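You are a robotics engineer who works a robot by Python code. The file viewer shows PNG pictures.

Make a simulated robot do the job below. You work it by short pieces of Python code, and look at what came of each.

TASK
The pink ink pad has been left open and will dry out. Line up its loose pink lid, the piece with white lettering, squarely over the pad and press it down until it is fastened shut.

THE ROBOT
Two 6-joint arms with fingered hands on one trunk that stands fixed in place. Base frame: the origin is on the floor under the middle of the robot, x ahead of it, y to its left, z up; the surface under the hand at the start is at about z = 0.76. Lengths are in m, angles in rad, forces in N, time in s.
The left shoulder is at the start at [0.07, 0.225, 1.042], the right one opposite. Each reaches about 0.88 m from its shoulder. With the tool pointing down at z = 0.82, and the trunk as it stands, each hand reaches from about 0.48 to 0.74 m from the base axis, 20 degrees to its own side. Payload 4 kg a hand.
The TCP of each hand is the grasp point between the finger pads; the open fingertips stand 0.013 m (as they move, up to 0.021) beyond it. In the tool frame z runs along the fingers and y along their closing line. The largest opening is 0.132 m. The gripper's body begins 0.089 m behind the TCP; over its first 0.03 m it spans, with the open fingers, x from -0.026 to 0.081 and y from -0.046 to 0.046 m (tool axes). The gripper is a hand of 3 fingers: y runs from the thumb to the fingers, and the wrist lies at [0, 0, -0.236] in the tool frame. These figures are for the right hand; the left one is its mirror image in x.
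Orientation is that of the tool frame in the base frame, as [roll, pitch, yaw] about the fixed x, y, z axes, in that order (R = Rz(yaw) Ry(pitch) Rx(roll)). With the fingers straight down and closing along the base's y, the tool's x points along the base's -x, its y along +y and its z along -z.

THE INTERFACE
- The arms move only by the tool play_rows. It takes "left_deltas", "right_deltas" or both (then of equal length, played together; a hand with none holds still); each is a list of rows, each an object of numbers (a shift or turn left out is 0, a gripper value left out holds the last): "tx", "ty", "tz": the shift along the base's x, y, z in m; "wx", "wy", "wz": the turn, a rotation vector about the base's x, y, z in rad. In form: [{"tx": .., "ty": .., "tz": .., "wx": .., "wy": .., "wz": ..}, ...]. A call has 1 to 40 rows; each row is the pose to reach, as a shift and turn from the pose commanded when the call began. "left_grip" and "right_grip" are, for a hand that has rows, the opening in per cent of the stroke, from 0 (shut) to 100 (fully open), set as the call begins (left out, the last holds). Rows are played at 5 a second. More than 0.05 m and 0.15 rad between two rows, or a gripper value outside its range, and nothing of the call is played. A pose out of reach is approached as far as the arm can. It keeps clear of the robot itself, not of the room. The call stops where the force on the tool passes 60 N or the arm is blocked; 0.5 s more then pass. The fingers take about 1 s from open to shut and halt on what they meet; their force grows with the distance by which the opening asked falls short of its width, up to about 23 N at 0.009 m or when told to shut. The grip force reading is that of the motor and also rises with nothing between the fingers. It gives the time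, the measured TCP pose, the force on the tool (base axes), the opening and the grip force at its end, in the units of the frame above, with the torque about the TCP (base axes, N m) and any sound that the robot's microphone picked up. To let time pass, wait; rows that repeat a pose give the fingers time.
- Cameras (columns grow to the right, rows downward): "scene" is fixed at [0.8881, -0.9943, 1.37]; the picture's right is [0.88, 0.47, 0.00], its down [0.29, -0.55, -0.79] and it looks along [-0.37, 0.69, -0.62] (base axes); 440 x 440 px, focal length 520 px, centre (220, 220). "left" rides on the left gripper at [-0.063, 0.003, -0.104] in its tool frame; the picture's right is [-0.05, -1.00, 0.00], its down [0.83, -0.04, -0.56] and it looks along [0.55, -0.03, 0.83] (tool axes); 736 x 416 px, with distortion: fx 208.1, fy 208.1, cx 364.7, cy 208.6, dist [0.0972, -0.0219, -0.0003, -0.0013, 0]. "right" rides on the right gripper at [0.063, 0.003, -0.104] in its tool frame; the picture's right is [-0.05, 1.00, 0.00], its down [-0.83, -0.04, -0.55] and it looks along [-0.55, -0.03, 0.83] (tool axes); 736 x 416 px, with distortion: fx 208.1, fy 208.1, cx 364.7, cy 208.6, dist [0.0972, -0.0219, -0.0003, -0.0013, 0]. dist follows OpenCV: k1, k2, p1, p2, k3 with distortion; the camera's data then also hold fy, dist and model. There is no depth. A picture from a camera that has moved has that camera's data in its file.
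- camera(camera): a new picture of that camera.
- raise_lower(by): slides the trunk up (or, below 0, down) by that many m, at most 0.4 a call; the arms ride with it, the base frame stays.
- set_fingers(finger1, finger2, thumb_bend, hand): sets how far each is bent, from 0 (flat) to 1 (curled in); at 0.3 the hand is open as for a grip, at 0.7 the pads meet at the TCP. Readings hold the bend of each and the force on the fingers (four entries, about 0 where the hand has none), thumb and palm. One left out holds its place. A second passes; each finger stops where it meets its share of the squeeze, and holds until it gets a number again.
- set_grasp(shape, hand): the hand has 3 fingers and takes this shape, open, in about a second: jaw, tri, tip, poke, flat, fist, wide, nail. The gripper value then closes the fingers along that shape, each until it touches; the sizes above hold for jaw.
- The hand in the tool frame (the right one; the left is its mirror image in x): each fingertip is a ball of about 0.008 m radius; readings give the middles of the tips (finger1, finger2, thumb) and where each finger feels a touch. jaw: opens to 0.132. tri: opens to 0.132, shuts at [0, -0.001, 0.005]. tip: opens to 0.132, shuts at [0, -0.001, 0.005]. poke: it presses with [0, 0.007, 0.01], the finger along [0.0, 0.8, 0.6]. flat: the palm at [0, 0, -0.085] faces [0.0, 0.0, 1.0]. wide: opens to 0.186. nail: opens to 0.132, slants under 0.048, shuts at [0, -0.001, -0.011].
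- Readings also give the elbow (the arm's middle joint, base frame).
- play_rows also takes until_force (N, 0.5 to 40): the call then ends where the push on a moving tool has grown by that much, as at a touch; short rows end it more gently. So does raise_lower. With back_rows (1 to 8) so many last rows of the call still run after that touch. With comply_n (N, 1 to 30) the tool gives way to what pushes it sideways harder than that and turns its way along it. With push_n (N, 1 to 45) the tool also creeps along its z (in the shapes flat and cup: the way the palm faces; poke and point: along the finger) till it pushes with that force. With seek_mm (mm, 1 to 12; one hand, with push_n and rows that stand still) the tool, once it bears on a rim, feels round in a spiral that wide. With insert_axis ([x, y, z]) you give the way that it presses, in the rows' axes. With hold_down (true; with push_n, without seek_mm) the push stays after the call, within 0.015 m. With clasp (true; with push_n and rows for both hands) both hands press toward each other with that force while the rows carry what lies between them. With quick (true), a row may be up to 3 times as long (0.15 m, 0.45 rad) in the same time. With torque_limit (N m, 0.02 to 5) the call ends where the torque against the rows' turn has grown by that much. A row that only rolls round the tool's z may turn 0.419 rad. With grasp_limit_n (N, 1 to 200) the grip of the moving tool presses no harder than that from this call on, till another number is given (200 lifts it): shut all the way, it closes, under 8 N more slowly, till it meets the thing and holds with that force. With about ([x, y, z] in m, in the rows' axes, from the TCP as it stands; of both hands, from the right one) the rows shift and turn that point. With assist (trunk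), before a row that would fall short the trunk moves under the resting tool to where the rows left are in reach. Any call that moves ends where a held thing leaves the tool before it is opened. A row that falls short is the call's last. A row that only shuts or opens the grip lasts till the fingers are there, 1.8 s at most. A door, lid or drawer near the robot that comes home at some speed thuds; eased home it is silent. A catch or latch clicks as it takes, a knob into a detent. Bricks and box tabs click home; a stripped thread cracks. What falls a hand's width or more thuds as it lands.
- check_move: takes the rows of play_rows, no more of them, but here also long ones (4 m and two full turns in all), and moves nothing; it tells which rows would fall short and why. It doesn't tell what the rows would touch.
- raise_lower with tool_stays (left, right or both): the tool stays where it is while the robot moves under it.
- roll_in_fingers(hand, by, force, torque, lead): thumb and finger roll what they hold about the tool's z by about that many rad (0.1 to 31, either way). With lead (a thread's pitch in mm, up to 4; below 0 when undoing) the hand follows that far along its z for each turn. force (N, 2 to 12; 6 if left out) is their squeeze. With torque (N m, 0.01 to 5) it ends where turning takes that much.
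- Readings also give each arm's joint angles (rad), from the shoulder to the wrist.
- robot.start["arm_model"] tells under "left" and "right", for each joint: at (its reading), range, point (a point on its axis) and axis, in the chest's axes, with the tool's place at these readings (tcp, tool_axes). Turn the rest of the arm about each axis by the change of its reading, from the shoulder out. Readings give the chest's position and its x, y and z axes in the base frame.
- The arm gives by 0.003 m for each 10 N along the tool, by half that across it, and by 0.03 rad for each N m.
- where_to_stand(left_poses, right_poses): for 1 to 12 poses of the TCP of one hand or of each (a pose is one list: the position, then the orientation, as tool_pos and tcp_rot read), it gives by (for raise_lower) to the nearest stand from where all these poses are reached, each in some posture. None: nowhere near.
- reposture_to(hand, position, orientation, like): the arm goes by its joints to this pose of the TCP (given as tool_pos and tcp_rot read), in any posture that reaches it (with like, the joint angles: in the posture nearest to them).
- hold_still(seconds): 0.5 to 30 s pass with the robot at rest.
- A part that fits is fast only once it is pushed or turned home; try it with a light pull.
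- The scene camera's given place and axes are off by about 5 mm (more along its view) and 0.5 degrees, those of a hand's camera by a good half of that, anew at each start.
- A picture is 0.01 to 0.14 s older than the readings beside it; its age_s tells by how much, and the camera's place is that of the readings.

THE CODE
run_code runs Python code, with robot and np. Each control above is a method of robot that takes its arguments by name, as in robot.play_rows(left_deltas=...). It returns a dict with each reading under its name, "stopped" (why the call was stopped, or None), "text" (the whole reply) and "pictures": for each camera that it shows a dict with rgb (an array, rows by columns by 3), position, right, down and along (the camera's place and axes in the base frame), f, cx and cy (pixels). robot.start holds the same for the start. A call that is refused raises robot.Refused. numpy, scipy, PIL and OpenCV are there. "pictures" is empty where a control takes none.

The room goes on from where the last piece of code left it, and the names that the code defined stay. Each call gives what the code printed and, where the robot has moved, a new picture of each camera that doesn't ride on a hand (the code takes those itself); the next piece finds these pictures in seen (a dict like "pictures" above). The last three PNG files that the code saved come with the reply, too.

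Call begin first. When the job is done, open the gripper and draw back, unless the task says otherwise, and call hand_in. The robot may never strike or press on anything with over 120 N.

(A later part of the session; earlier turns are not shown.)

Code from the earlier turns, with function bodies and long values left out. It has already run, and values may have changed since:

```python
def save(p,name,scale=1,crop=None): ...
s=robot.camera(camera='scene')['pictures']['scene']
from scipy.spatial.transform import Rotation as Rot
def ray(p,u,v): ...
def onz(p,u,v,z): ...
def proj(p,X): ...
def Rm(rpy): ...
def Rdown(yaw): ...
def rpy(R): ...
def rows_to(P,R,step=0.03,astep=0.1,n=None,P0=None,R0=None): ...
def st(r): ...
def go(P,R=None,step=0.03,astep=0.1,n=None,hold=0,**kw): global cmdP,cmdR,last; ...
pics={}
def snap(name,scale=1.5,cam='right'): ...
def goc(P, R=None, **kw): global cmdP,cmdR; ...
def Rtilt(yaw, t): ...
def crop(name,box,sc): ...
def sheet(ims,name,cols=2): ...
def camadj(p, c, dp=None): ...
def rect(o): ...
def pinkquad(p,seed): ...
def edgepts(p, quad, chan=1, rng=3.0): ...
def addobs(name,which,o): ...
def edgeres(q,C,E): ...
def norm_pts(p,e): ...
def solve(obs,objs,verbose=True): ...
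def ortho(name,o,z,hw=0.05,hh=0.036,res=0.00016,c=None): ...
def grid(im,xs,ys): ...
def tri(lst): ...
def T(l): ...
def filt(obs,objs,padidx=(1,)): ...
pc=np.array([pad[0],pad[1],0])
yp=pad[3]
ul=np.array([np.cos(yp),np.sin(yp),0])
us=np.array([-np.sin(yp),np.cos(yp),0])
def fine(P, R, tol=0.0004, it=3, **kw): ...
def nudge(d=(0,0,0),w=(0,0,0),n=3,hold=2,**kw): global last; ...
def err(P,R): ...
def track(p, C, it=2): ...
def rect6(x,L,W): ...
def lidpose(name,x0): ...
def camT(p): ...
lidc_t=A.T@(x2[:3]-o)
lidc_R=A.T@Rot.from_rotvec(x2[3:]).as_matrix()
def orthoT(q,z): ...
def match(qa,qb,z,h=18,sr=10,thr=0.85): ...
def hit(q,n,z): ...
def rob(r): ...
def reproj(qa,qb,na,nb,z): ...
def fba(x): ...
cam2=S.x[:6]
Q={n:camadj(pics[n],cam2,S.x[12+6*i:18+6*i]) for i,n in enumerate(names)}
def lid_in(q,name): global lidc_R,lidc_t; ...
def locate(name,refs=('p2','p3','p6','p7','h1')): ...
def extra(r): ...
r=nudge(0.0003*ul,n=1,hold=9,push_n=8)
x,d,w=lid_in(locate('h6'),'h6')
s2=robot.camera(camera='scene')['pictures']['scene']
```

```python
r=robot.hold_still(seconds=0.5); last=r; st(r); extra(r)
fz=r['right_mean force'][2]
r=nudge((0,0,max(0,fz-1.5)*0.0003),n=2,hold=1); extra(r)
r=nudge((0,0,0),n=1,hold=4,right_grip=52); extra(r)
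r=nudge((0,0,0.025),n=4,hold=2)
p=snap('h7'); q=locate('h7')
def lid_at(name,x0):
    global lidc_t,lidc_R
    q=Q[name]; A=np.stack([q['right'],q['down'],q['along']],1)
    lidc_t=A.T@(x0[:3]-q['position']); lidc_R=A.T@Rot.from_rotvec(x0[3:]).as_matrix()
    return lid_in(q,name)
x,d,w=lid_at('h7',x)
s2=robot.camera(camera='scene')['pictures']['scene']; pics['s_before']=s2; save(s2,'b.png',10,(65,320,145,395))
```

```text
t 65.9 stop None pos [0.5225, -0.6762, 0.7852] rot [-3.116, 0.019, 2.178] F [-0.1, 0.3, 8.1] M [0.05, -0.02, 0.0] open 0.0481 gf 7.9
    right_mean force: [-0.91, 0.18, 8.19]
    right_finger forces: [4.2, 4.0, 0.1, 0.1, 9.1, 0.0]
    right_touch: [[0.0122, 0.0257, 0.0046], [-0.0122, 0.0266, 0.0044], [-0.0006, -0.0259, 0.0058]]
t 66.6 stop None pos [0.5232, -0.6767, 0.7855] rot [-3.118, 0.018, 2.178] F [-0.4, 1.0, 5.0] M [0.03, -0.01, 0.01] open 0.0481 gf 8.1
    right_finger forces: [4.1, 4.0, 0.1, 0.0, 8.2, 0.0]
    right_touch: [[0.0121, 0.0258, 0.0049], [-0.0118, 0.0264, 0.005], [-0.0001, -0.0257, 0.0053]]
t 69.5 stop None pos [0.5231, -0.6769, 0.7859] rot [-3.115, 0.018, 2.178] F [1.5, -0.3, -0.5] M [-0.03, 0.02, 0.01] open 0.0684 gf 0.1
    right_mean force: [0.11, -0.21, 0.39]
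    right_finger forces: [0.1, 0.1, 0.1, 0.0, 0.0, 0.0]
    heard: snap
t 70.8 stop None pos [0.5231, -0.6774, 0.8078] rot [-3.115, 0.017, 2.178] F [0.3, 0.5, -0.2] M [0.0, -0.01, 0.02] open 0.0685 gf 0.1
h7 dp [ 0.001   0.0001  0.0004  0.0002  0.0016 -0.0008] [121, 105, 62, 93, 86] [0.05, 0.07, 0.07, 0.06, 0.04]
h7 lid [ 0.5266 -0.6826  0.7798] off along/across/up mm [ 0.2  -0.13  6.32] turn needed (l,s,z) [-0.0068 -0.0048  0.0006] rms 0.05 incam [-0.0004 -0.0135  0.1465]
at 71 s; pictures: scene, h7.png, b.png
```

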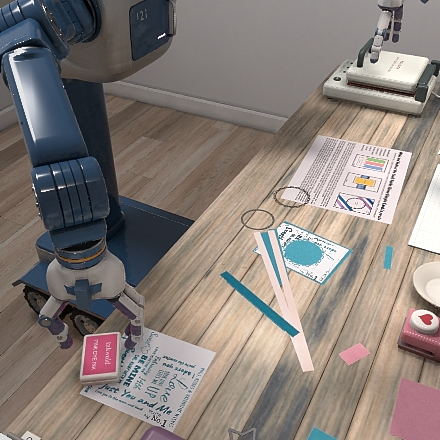

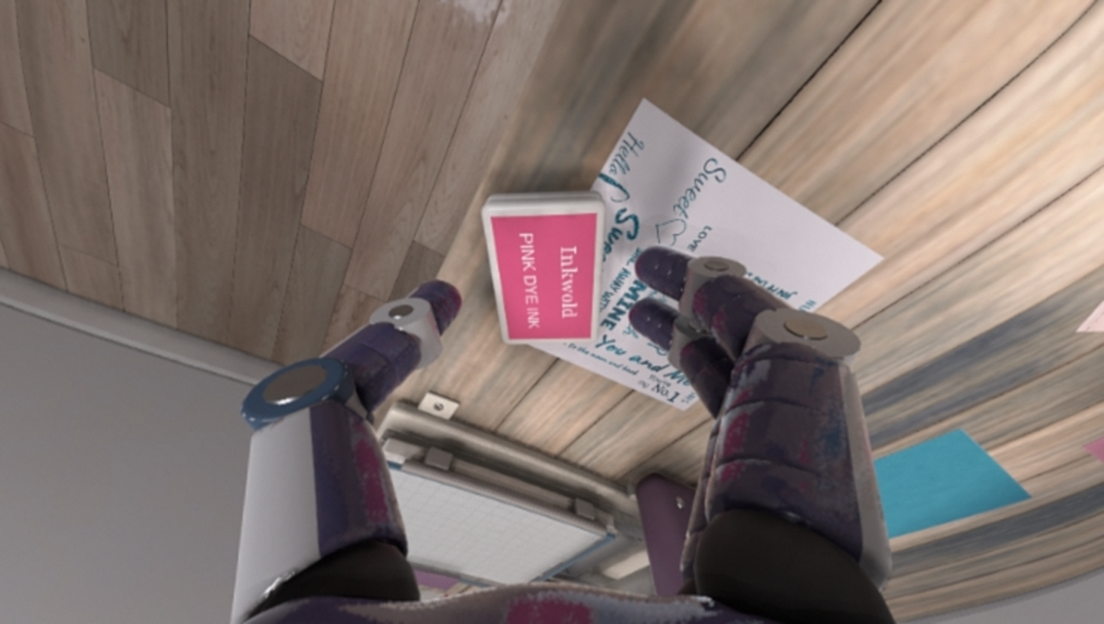

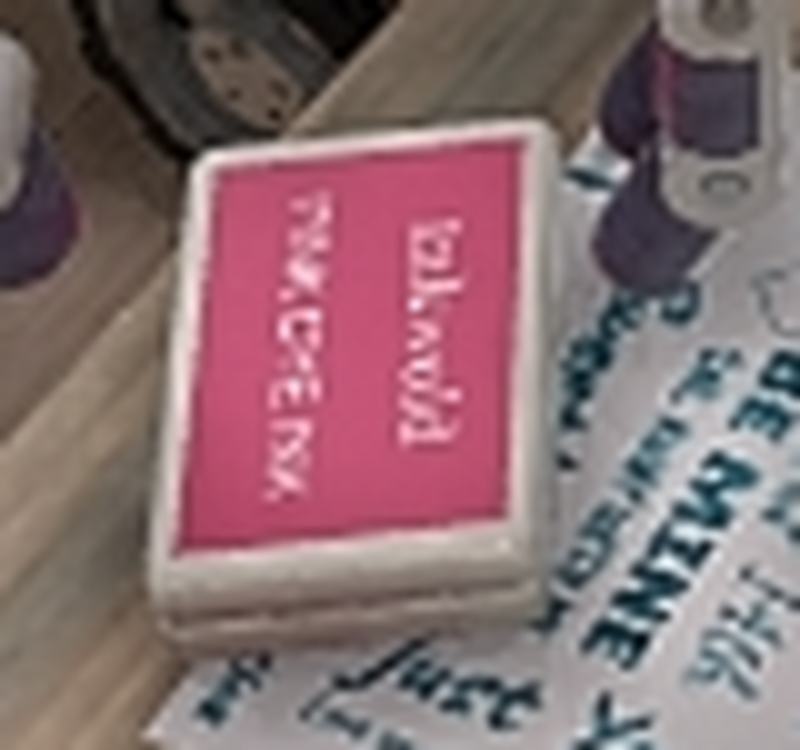

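```python
r=nudge((0,0,0),n=1,hold=6,right_grip=0,grasp_limit_n=15); extra(r); print(r['right_fingertips'])
Rt=Rtilt(yp,0.02)
e,w=err(pc-0.001*ul+[0,0,0.803],Rt)
r=nudge(e,w,n=4,hold=2)
r=nudge((0,0,-0.014),n=14,hold=0,until_force=3); extra(r)
p=snap('h8')
```

```text
t 74.6 stop None pos [0.5231, -0.6774, 0.8078] rot [-3.115, 0.018, 2.178] F [-0.7, -0.2, 0.4] M [0.03, 0.0, -0.03] open 0.0 gf 14.2
    right_mean force: [0.07, 0.02, 0.05]
    right_finger forces: [0.0, 0.0, 0.1, 0.0, 0.0, 0.1]
[[0.0119, 0.0033, 0.0044], [-0.0115, 0.0029, 0.0043], [0.0, -0.0024, 0.0024]]
t 76.1 stop None pos [0.5268, -0.6811, 0.8026] rot [-3.137, 0.015, 2.178] F [-1.3, -0.2, 0.9] M [-0.01, 0.02, -0.02] open 0.0 gf 15.1
t 79.2 stop stopped in row 13 (right hand): the force on the tool changed by as much as was asked; the commanded pose now lies on the row's line, as far along as the tool got pos [0.5255, -0.6813, 0.7932] rot [-3.137, 0.015, 2.178] F [-0.7, 0.2, 1.0] M [-0.02, 0.0, 0.01] open 0.0 gf 15.3
    right_finger forces: [0.1, 0.0, 0.0, 0.0, 0.0, 0.0]
    stopped in row 13 (right hand): the force on the tool changed by as much as was asked; the commanded pose now lies on the row's line, as far along as the tool got
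at 79 s; pictures: scene, h8.png
```

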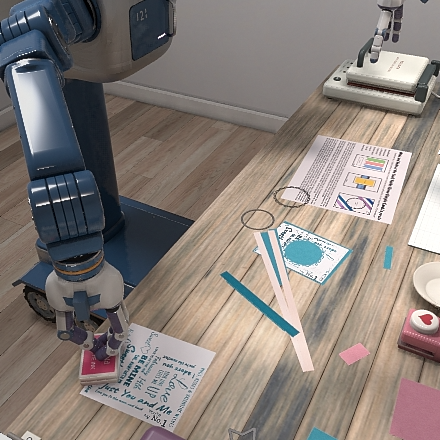

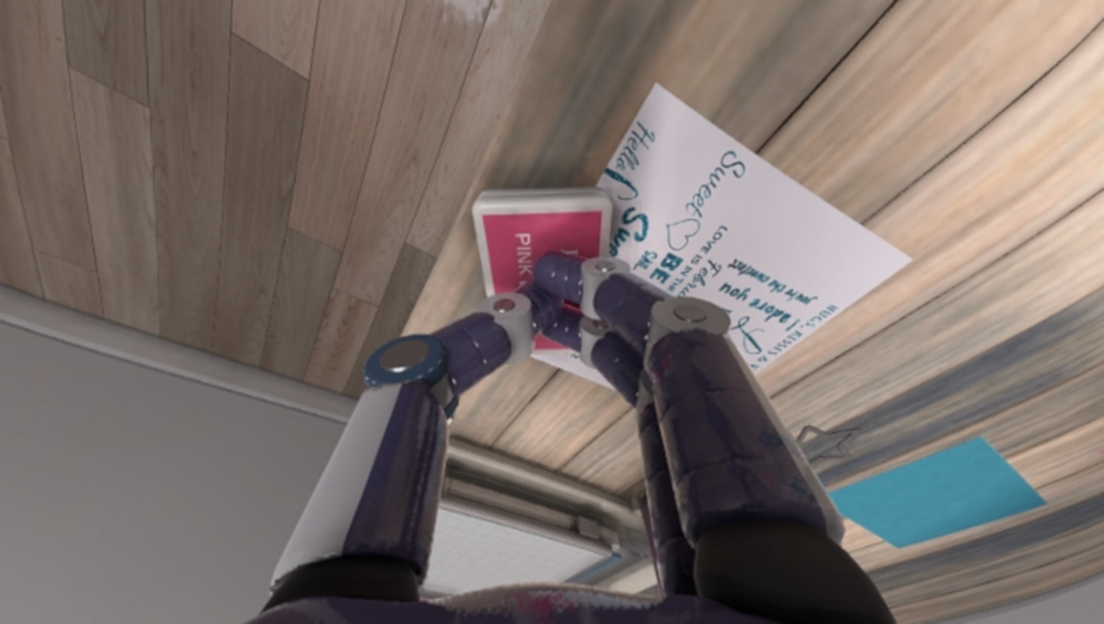

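```python
for F in [12,22]:
    r=nudge((0,0,0),n=1,hold=9,push_n=F); extra(r); print(r['right_fingertips'])
p=snap('h9')
```

```text
t 81.3 stop None pos [0.5254, -0.6816, 0.7927] rot [-3.137, 0.017, 2.176] F [-3.6, -0.7, 11.5] M [0.06, 0.05, -0.02] open 0.0 gf 15.2
    right_mean force: [-2.03, -0.82, 10.69]
    right_finger forces: [0.1, 0.1, 0.0, 0.1, 18.7, 0.0]
    right_touch: [-, -, [0.0012, -0.0007, 0.0068]]
[[0.0119, 0.0033, 0.0044], [-0.0115, 0.0029, 0.0043], [0.0, -0.0024, 0.0024]]
t 83.5 stop None pos [0.5249, -0.6805, 0.7922] rot [-3.137, 0.019, 2.176] F [-2.9, -2.2, 21.4] M [0.07, 0.16, 0.02] open 0.0 gf 15.1
    right_mean force: [-2.68, -1.82, 20.45]
    right_finger forces: [0.0, 0.1, 0.1, 0.0, 25.4, 0.1]
    right_touch: [-, -, [0.0019, -0.0006, 0.0078]]
[[0.0119, 0.0033, 0.0044], [-0.0115, 0.0029, 0.0043], [0.0, -0.0024, 0.0024]]
at 84 s; pictures: scene, h9.png
```

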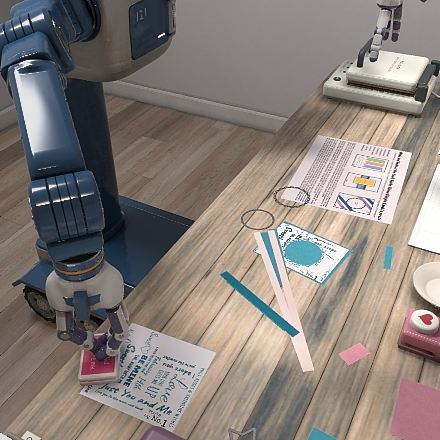

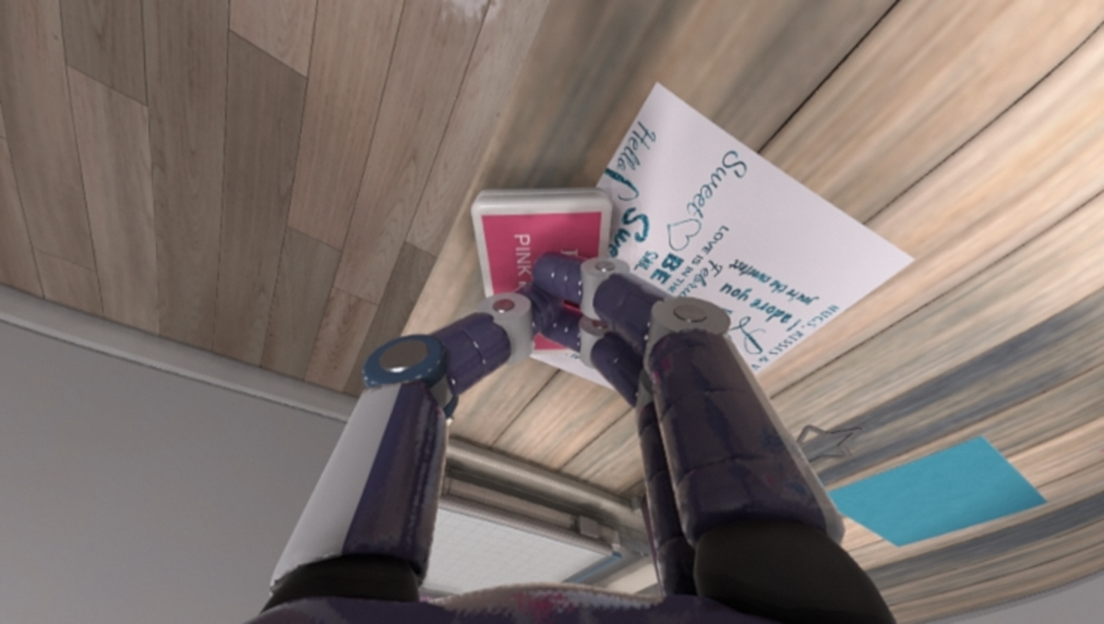

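```python
r=nudge((0,0,0.02),n=5,hold=1); extra(r)
e,w=err(pc-0.002*ul+[0,0,0.806],Rdown(yp))
r=nudge(e,w,n=3,hold=4,right_grip=52); extra(r)
p=snap('k1'); q=locate('k1'); x,d,w=lid_at('k1',x)
e,w=err(pc-0.002*ul+[0,0,0.7868],Rdown(yp))
r=nudge(e,n=7,hold=2,until_force=3); extra(r)
p=snap('k2'); q=locate('k2'); x,d,w=lid_at('k2',x)
print(q['position'],Q['h5']['position'],x[:3]-last['right_tool_pos'])
```

```text
t 85.2 stop None pos [0.5269, -0.6821, 0.801] rot [-3.137, 0.013, 2.177] F [-0.6, -0.3, -0.7] M [0.0, 0.03, -0.01] open 0.0 gf 14.6
    right_finger forces: [0.0, 0.0, 0.1, 0.0, 0.0, 0.1]
t 86.7 stop None pos [0.5228, -0.6794, 0.8068] rot [3.134, 0.003, 2.178] F [0.0, -0.5, -0.4] M [0.01, 0.02, 0.0] open 0.0683 gf 0.0
    right_mean force: [-0.19, 0.08, 0.07]
    right_finger forces: [0.0, 0.1, 0.1, 0.0, 0.0, 0.0]
k1 dp [ 0.002   0.0002  0.0003  0.0004  0.0008 -0.0004] [117, 108, 69, 88, 97] [0.04, 0.06, 0.09, 0.05, 0.04]
k1 lid [ 0.5255 -0.6828  0.78  ] off along/across/up mm [-0.23 -1.07  6.52] turn needed (l,s,z) [-0.0188 -0.0056  0.0136] rms 0.04 incam [-0.0011 -0.0145  0.1438]
t 88.7 stop None pos [0.5267, -0.6809, 0.788] rot [3.137, 0.002, 2.177] F [0.6, 0.0, 0.6] M [0.02, -0.02, -0.02] open 0.0684 gf 0.1
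    right_mean force: [-0.11, -0.08, 0.39]
    right_finger forces: [0.0, 0.1, 0.1, 0.0, 0.0, 0.0]
k2 dp [ 0.001   0.0009 -0.0006 -0.0009  0.0014  0.0002] [119, 105, 61, 92, 83] [0.05, 0.07, 0.11, 0.06, 0.05]
k2 lid [ 0.5253 -0.6828  0.7799] off along/across/up mm [-0.33 -1.32  6.47] turn needed (l,s,z) [-0.0159 -0.0009  0.0186] rms 0.04 incam [-0.003  -0.0058  0.1265]
[ 0.49242522 -0.62627071  0.88844295] [ 0.48992029 -0.61818668  0.88695827] [-0.00142441 -0.00191845 -0.00809068]
at 89 s; pictures: scene, k1.png, k2.png
```

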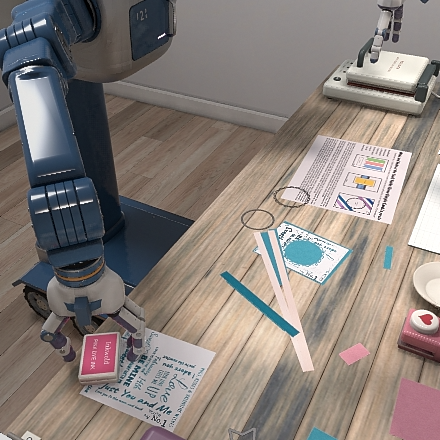

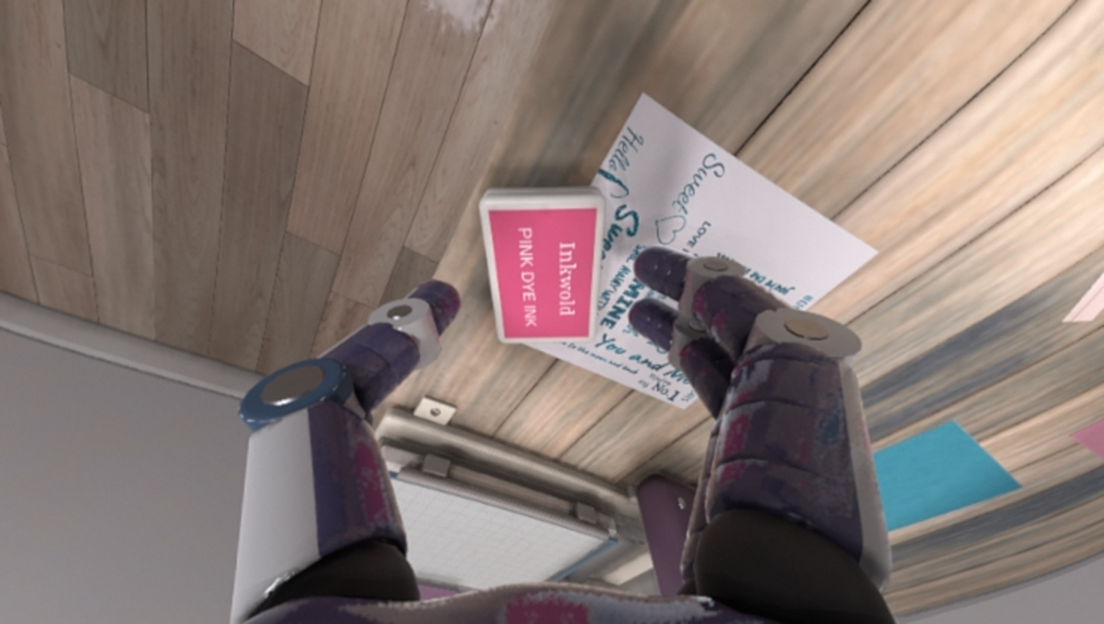

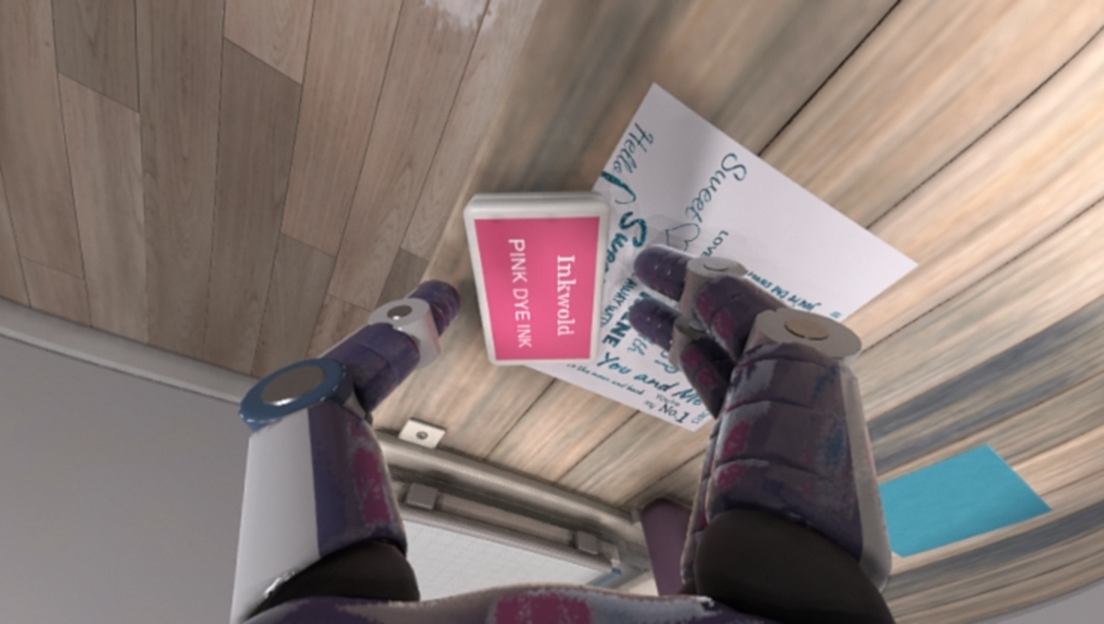

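```python
r=robot.hold_still(seconds=3); last=r; extra(r)
p=snap('k3'); q=locate('k3'); x,d,w=lid_at('k3',x)
s3=robot.camera(camera='scene')['pictures']['scene']; pics['s_after']=s3
sheet([crop('s_before',(70,325,135,392),9),crop('s_after',(70,325,135,392),9),crop('h7',(310,115,415,235),5),crop('k1',(310,115,415,235),5)],'a.png')
sheet([crop('k2',(300,115,420,255),5),crop('k3',(300,115,420,255),5)],'b.png')
```

```text
right_mean force: [0.15, 0.15, -0.12]
    right_finger forces: [0.0, 0.1, 0.0, 0.1, 0.1, 0.0]
k3 dp [ 0.0009  0.001  -0.0007 -0.0008  0.0014  0.0002] [118, 105, 61, 92, 83] [0.05, 0.07, 0.11, 0.06, 0.05]
k3 lid [ 0.5252 -0.6828  0.7799] off along/across/up mm [-0.33 -1.35  6.42] turn needed (l,s,z) [-0.0151  0.0001  0.0195] rms 0.05 incam [-0.0031 -0.0059  0.1266]
at 92 s; pictures: scene, k3.png, a.png, b.png
```

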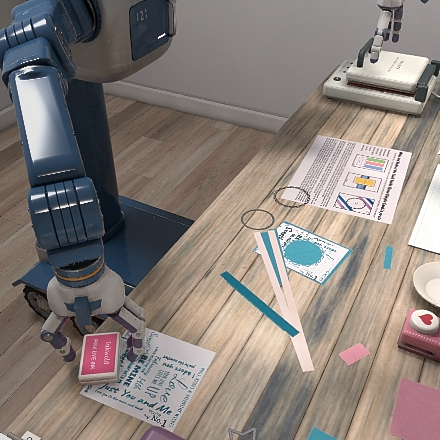

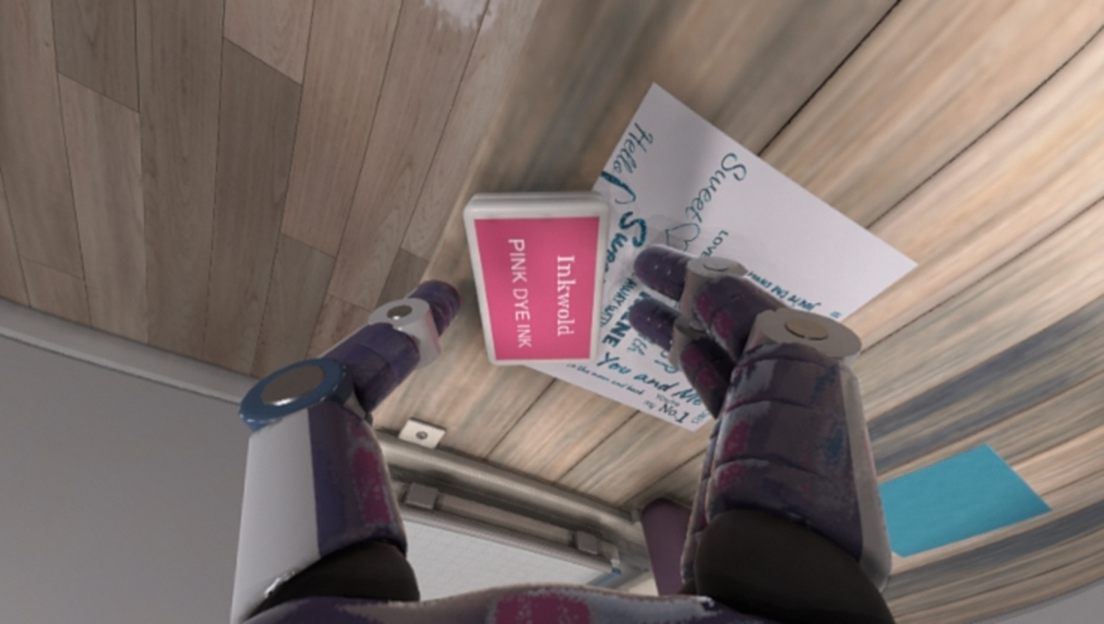

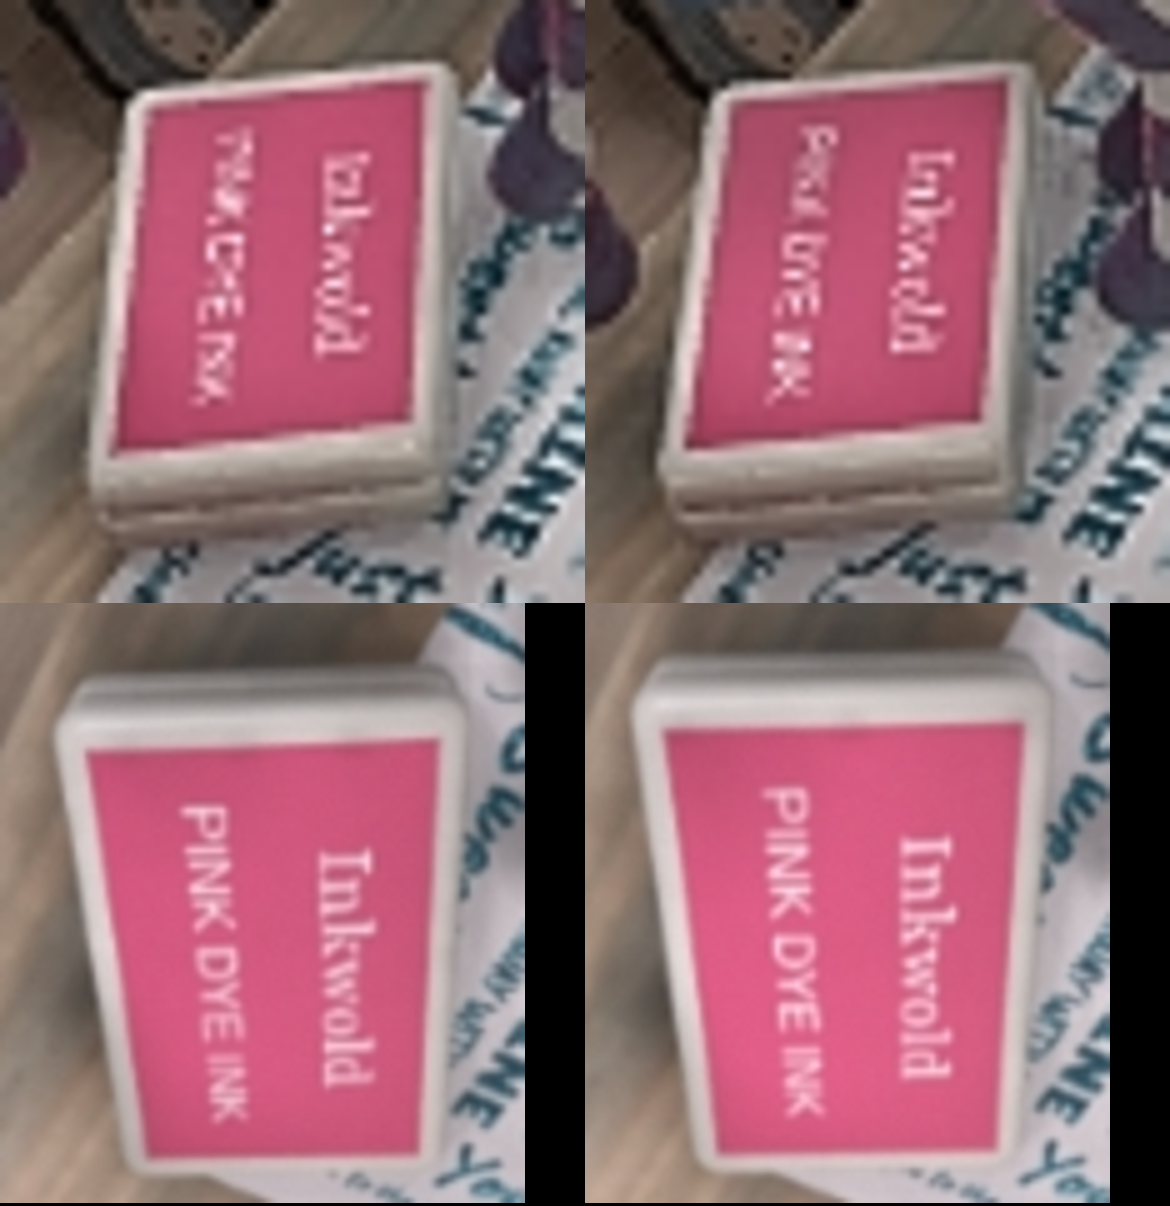

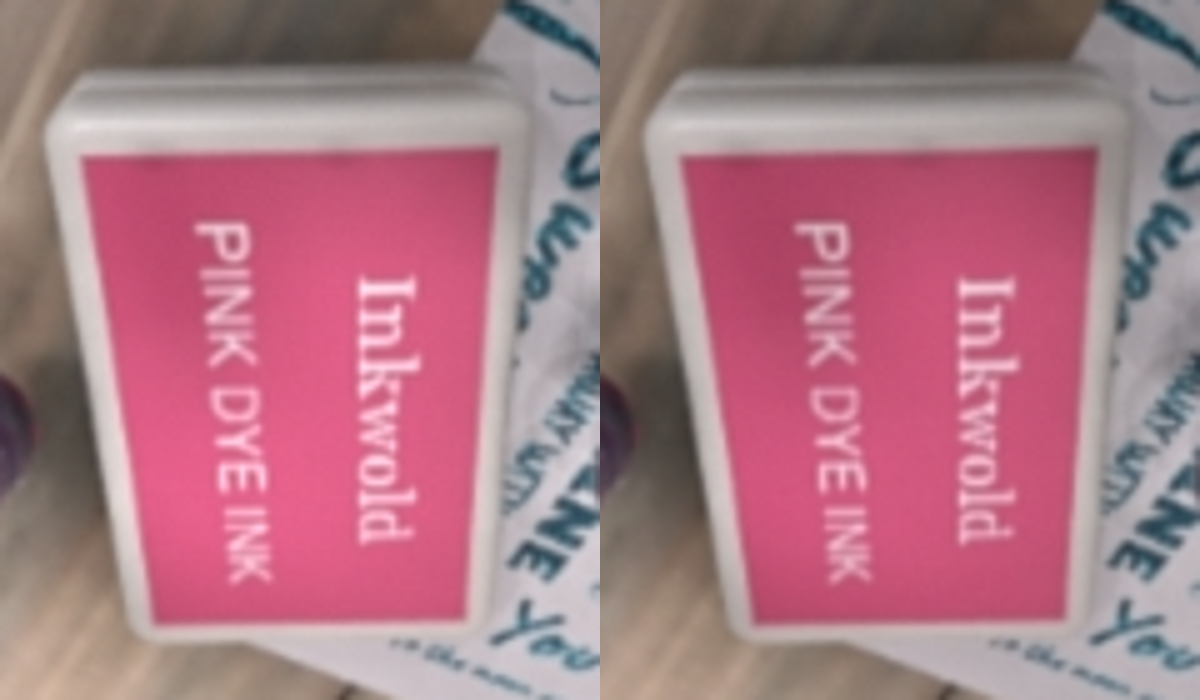

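```python
r=nudge(-0.0026*us+np.array([0,0,-0.0015]),(0,0,-0.018),n=3,hold=2); 
p=snap('k4'); q=locate('k4'); x,d,w=lid_at('k4',x)
r=nudge((0,0,0),n=1,hold=4,right_grip=0,grasp_limit_n=6); extra(r)
p=snap('k5'); q=locate('k5'); x,d,w=lid_at('k5',x)
pics['s5']=robot.camera(camera='scene')['pictures']['scene']
r=nudge((0,0,0.005),n=8,hold=0,until_force=2.5); extra(r)
r=robot.hold_still(seconds=1); last=r; extra(r)
p=snap('k6'); q=locate('k6'); x,d,w=lid_in(q,'k6')
pics['s6']=robot.camera(camera='scene')['pictures']['scene']
sheet([crop('s5',(70,325,135,392),9),crop('s6',(70,325,135,392),9),crop('k5',(300,115,420,255),4.5),crop('k6',(300,115,420,255),4.5)],'a.png')
```

```text
t 92.8 stop None pos [0.5253, -0.6829, 0.7852] rot [3.137, 0.002, 2.158] F [0.4, 0.0, 0.0] M [0.02, 0.04, 0.0] open 0.0684 gf 0.0
k4 dp [ 0.0019  0.0009 -0.0002 -0.0001 -0.0002 -0.    ] [116, 106, 73, 83, 101] [0.04, 0.08, 0.11, 0.06, 0.04]
k4 lid [ 0.5252 -0.6829  0.7799] off along/across/up mm [-0.31 -1.39  6.46] turn needed (l,s,z) [-0.0174 -0.0009  0.0193] rms 0.05 incam [-0.0002 -0.0056  0.1246]
t 95.0 stop None pos [0.5253, -0.6829, 0.7853] rot [3.137, 0.004, 2.158] F [0.5, 1.2, 0.1] M [0.01, -0.01, -0.01] open 0.0485 gf 5.9
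    right_mean force: [0.12, 0.16, -0.24]
    right_finger forces: [2.8, 2.7, 0.0, 0.0, 5.4, 0.0]
    right_touch: [[0.0109, 0.0268, 0.005], [-0.0117, 0.0254, 0.0049], [-0.0001, -0.026, 0.0042]]
k5 dp [ 0.0017  0.0007 -0.0003 -0.0001 -0.0001 -0.0001] [103, 97, 77, 66, 102] [0.04, 0.08, 0.08, 0.07, 0.04]
k5 lid [ 0.5249 -0.6832  0.7799] off along/across/up mm [-0.26 -1.82  6.45] turn needed (l,s,z) [-0.0172 -0.0042  0.0155] rms 0.05 incam [-0.0006 -0.0055  0.1247]
t 97.1 stop None pos [0.5247, -0.6828, 0.789] rot [3.135, 0.004, 2.158] F [0.0, 0.4, -0.5] M [0.0, 0.02, 0.01] open 0.0485 gf 5.6
    right_finger forces: [2.8, 2.6, 0.0, 0.0, 5.3, 0.0]
    right_touch: [[0.0108, 0.0267, 0.0045], [-0.0126, 0.0258, 0.0051], [0.0, -0.026, 0.0051]]
    right_mean force: [0.06, -0.19, -0.77]
    right_finger forces: [2.7, 2.7, 0.0, 0.0, 5.5, 0.0]
    right_touch: [[0.0108, 0.0258, 0.0048], [-0.0129, 0.0261, 0.0047], [0.0001, -0.0267, 0.0056]]
k6 dp [ 0.0016 -0.0003  0.0008 -0.001   0.0002  0.0003] [105, 97, 87, 60, 97] [0.06, 0.1, 0.09, 0.07, 0.06]
k6 lid [ 0.5247 -0.684   0.7845] off along/across/up mm [ 0.37 -2.45 11.02] turn needed (l,s,z) [-0.0176 -0.0053  0.0144] rms 0.05 incam [-0.0007 -0.0055  0.1248]
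at 98 s; pictures: scene, k5.png, k6.png, a.png
```

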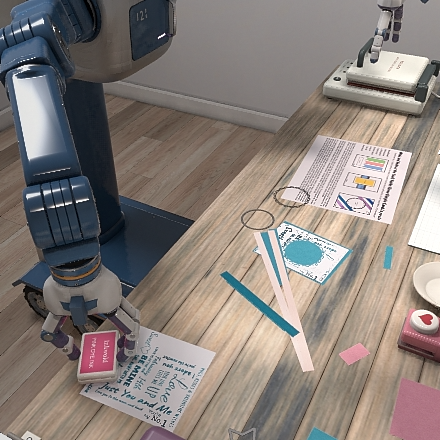

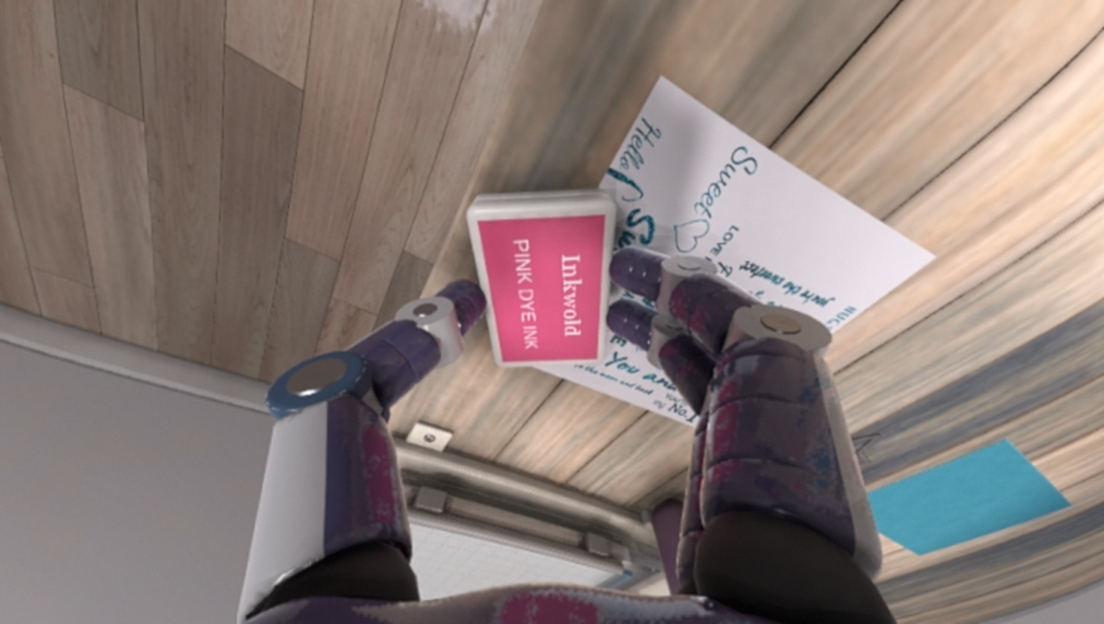

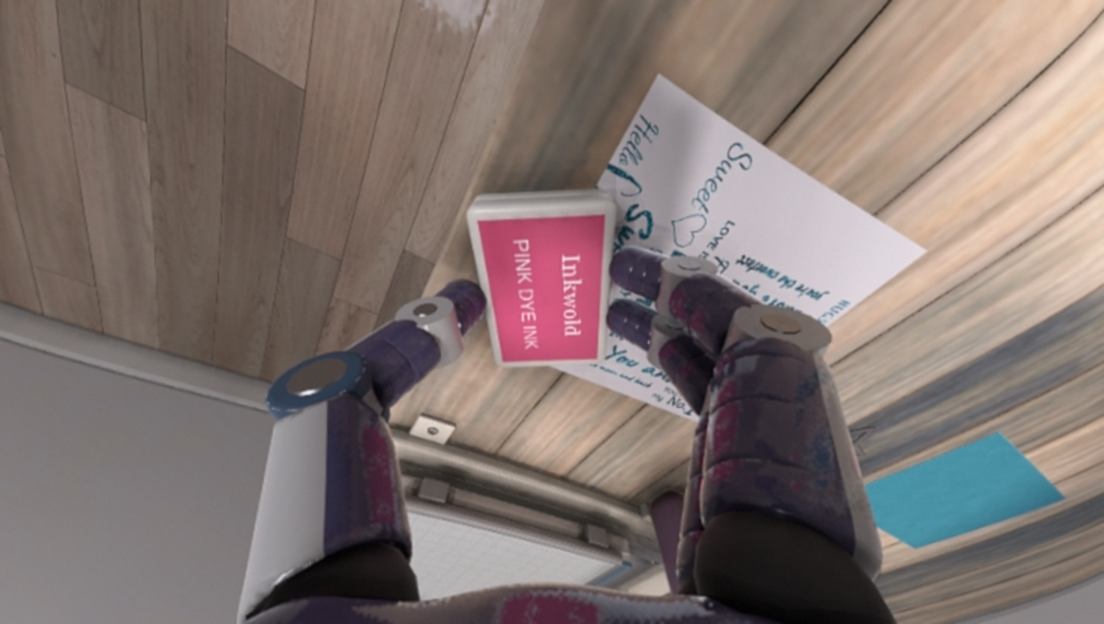

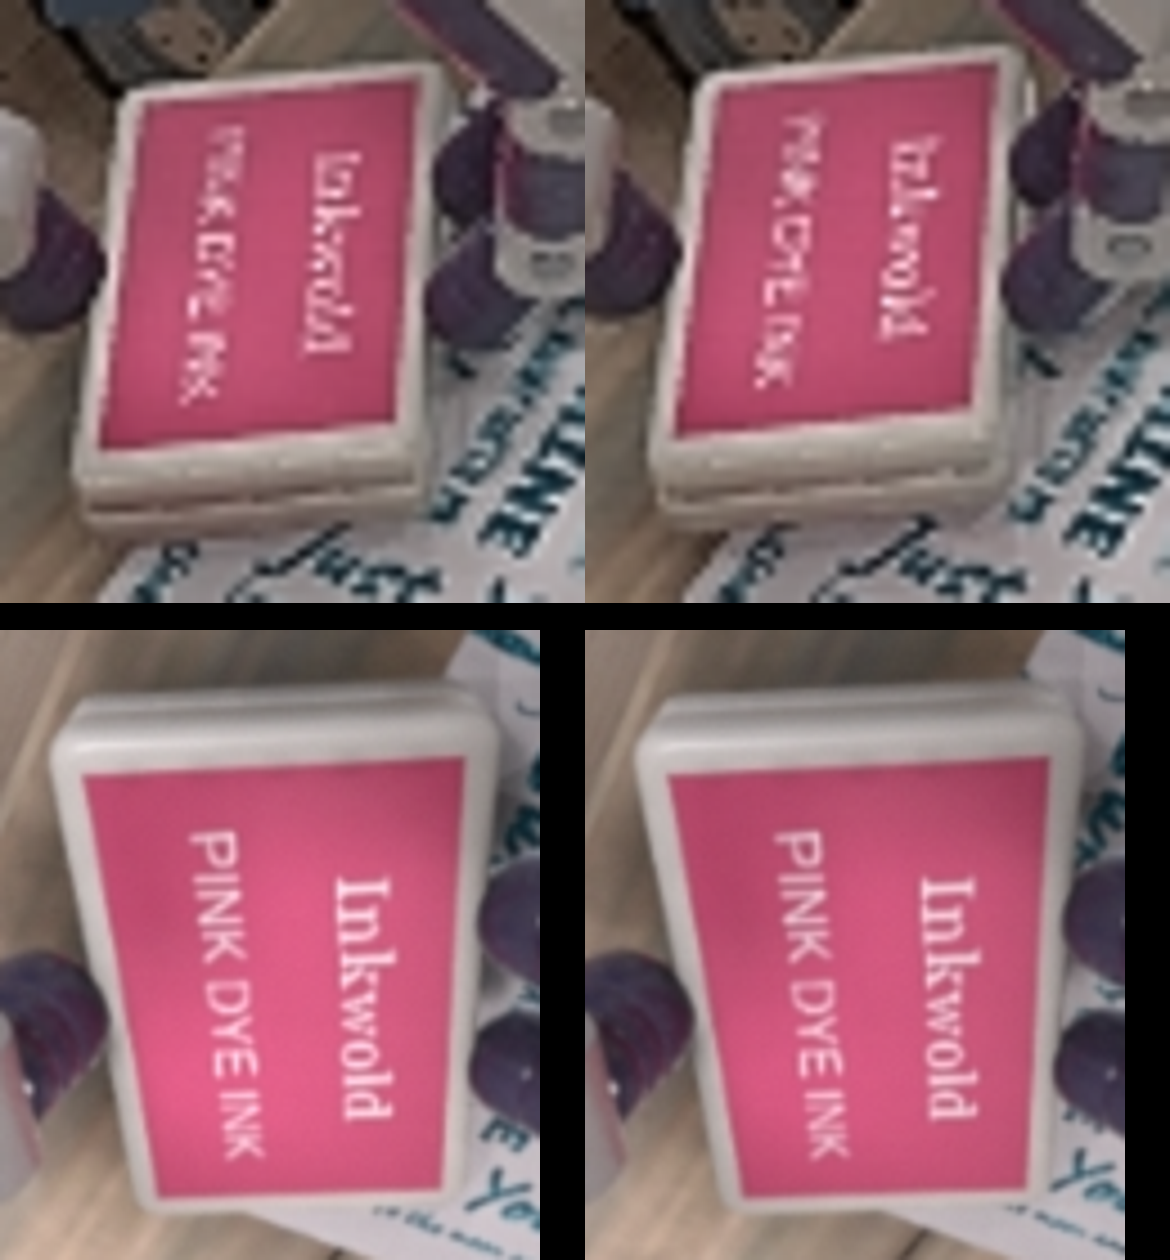

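```python
r=nudge(0.0015*us-0.0003*ul,(0,0,0.008),n=3,hold=1)
r=nudge((0,0,-0.008),n=13,hold=0,until_force=2); extra(r)
r=nudge((0,0,0),n=1,hold=4,right_grip=55); extra(r)
r=nudge((0,0,0.03),n=5,hold=2); extra(r)
p=snap('m1'); q=locate('m1'); x[2]=0.7799; x[:3]+=0.0015*us; x,d,w=lid_at('m1',x)
pics['s7']=robot.camera(camera='scene')['pictures']['scene']
pics['s0']=s
sheet([crop('s0',(70,325,135,392),9),crop('s_before',(70,325,135,392),9),crop('s7',(70,325,135,392),9),crop('m1',(305,110,415,235),4.8)],'a.png')
```

```text
t 99.1 stop None pos [0.5258, -0.6811, 0.7903] rot [3.14, -0.004, 2.162] F [-0.1, -0.2, 0.0] M [0.02, 0.02, -0.01] open 0.0485 gf 5.7
t 101.8 stop stopped in row 11 (right hand): the force on the tool changed by as much as was asked; the commanded pose now lies on the row's line, as far along as the tool got pos [0.5261, -0.6829, 0.785] rot [3.138, -0.002, 2.162] F [0.1, 0.3, 1.0] M [-0.01, 0.01, 0.02] open 0.0485 gf 6.4
    right_finger forces: [2.9, 2.8, 0.1, 0.0, 5.4, 0.0]
    right_touch: [[0.011, 0.0262, 0.0043], [-0.0123, 0.0267, 0.0055], [-0.0001, -0.0263, 0.0042]]
    stopped in row 11 (right hand): the force on the tool changed by as much as was asked; the commanded pose now lies on the row's line, as far along as the tool got
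t 103.8 stop None pos [0.526, -0.6831, 0.785] rot [3.138, -0.004, 2.162] F [0.0, 0.1, 0.2] M [0.0, 0.03, -0.01] open 0.0721 gf 0.0
    right_mean force: [0.01, 0.16, 0.29]
    right_finger forces: [0.0, 0.0, 0.0, 0.0, 0.0, 0.1]
t 105.3 stop None pos [0.5259, -0.682, 0.814] rot [3.138, -0.004, 2.162] F [0.5, -0.2, -0.3] M [0.02, -0.05, -0.01] open 0.0721 gf 0.0
    right_mean force: [0.0, 0.01, 0.16]
    right_finger forces: [0.0, 0.0, 0.0, 0.0, 0.0, 0.0]
m1 dp [ 0.0011  0.0002  0.0012 -0.0005  0.0004  0.0002] [128, 124, 85, 92, 97] [0.05, 0.07, 0.07, 0.04, 0.04]
m1 lid [ 0.5252 -0.6833  0.78  ] off along/across/up mm [-0.04 -1.65  6.58] turn needed (l,s,z) [-0.0119 -0.004   0.0098] rms 0.04 incam [-0.0012 -0.021   0.1498]
at 105 s; pictures: scene, m1.png, a.png
```

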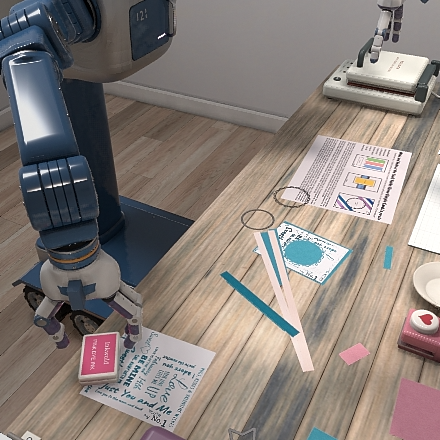

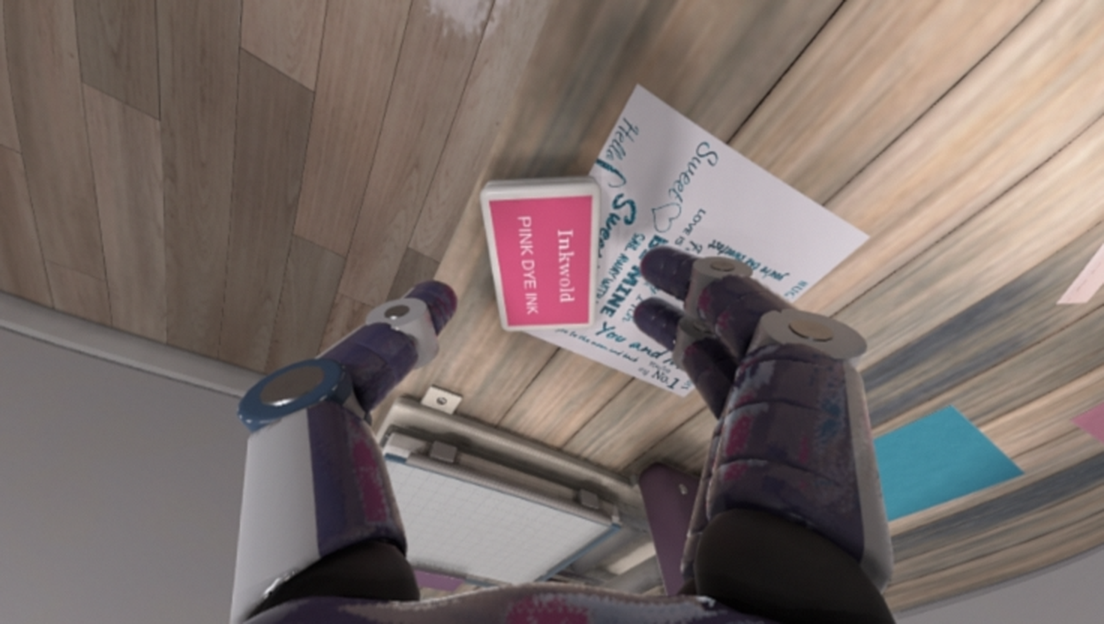

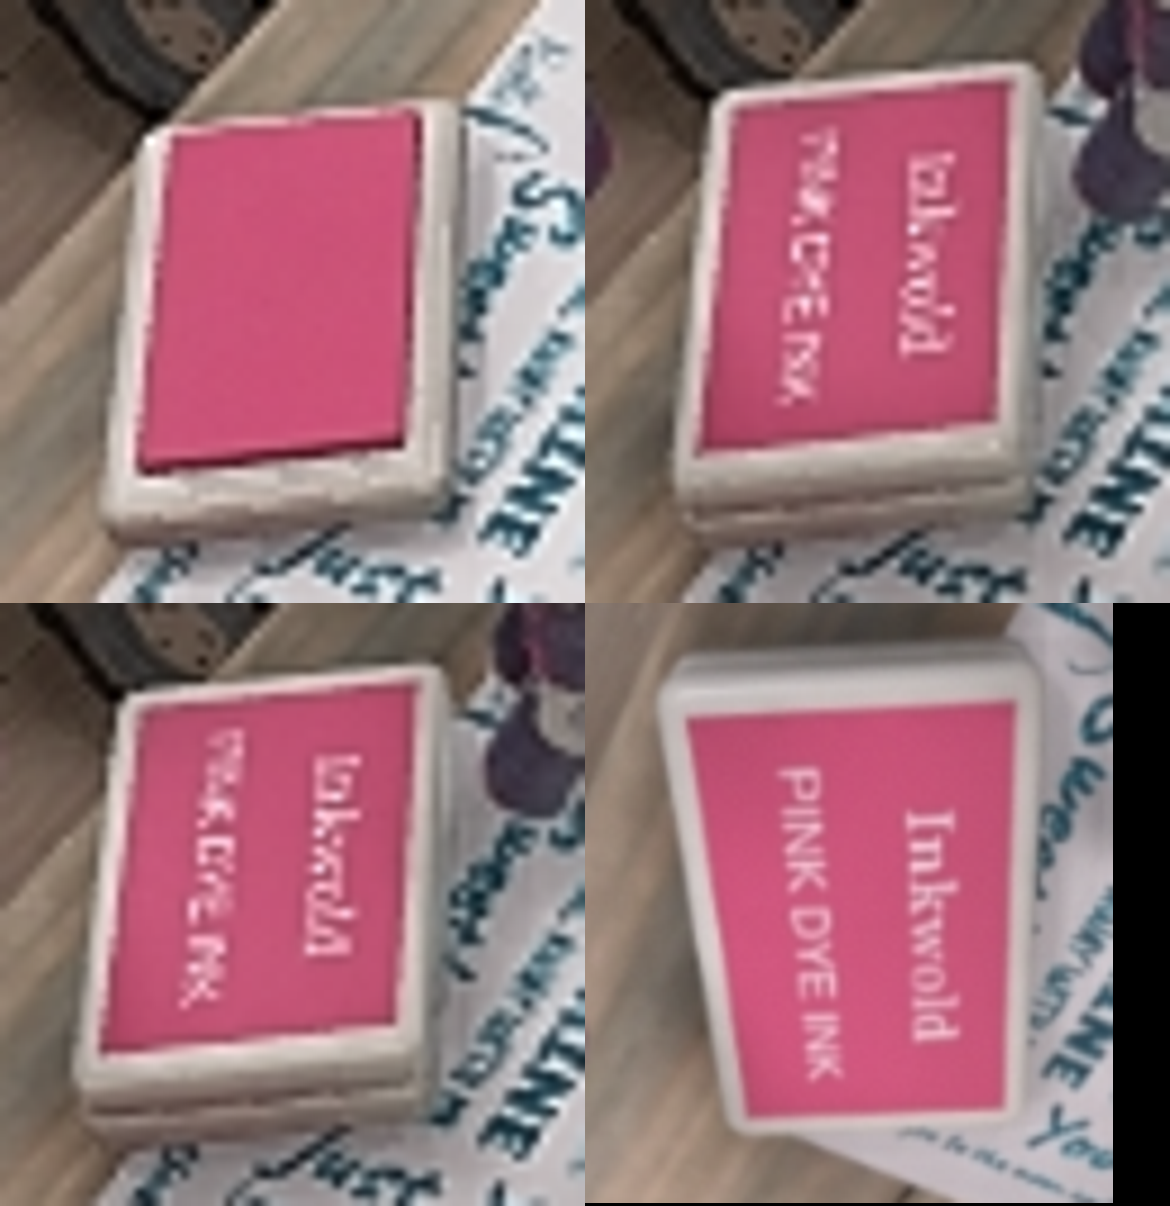

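```python
pcn=np.array([x[0],x[1],0])
r=goc(pcn-0.075*ul+[0,0,0.815],Rtilt(yp,0.35),hold=3,step=0.02,right_grip=80)
p=snap('v1')
r=goc(pcn-0.03*ul+[0,0,0.835],Rdown(yp),hold=0,step=0.02)
r=goc(pcn-0.015*ul+0.07*us+[0,0,0.825],Rdown(yp-np.pi/2),hold=3,step=0.02,astep=0.14)
p=snap('v2')
def around(name,h=55,sc=6):
    uv=proj(camadj(pics[name],cam2),np.r_[pcn[:2],0.772])[0]; u,v=int(uv[0]),int(uv[1]); return crop(name,(u-h,v-h,u+h,v+h),sc)
sheet([around('v1'),around('v2')],'a.png')
```

```text
t 107.7 stop None pos [0.4837, -0.6209, 0.8153] rot [-3.114, 0.351, 2.181] F [-0.4, 0.9, -0.3] M [0.01, 0.02, 0.04] open 0.1053 gf 0.2
t 109.8 stop None pos [0.5072, -0.6584, 0.8333] rot [3.117, 0.015, 2.177] F [0.7, 0.0, -0.2] M [-0.01, 0.0, 0.0] open 0.1053 gf 0.0
t 112.7 stop None pos [0.573, -0.6316, 0.8263] rot [-3.118, 0.005, 0.651] F [0.3, 0.4, -1.0] M [-0.02, -0.01, 0.01] open 0.1053 gf 0.1
at 113 s; pictures: scene, v1.png, v2.png, a.png
```

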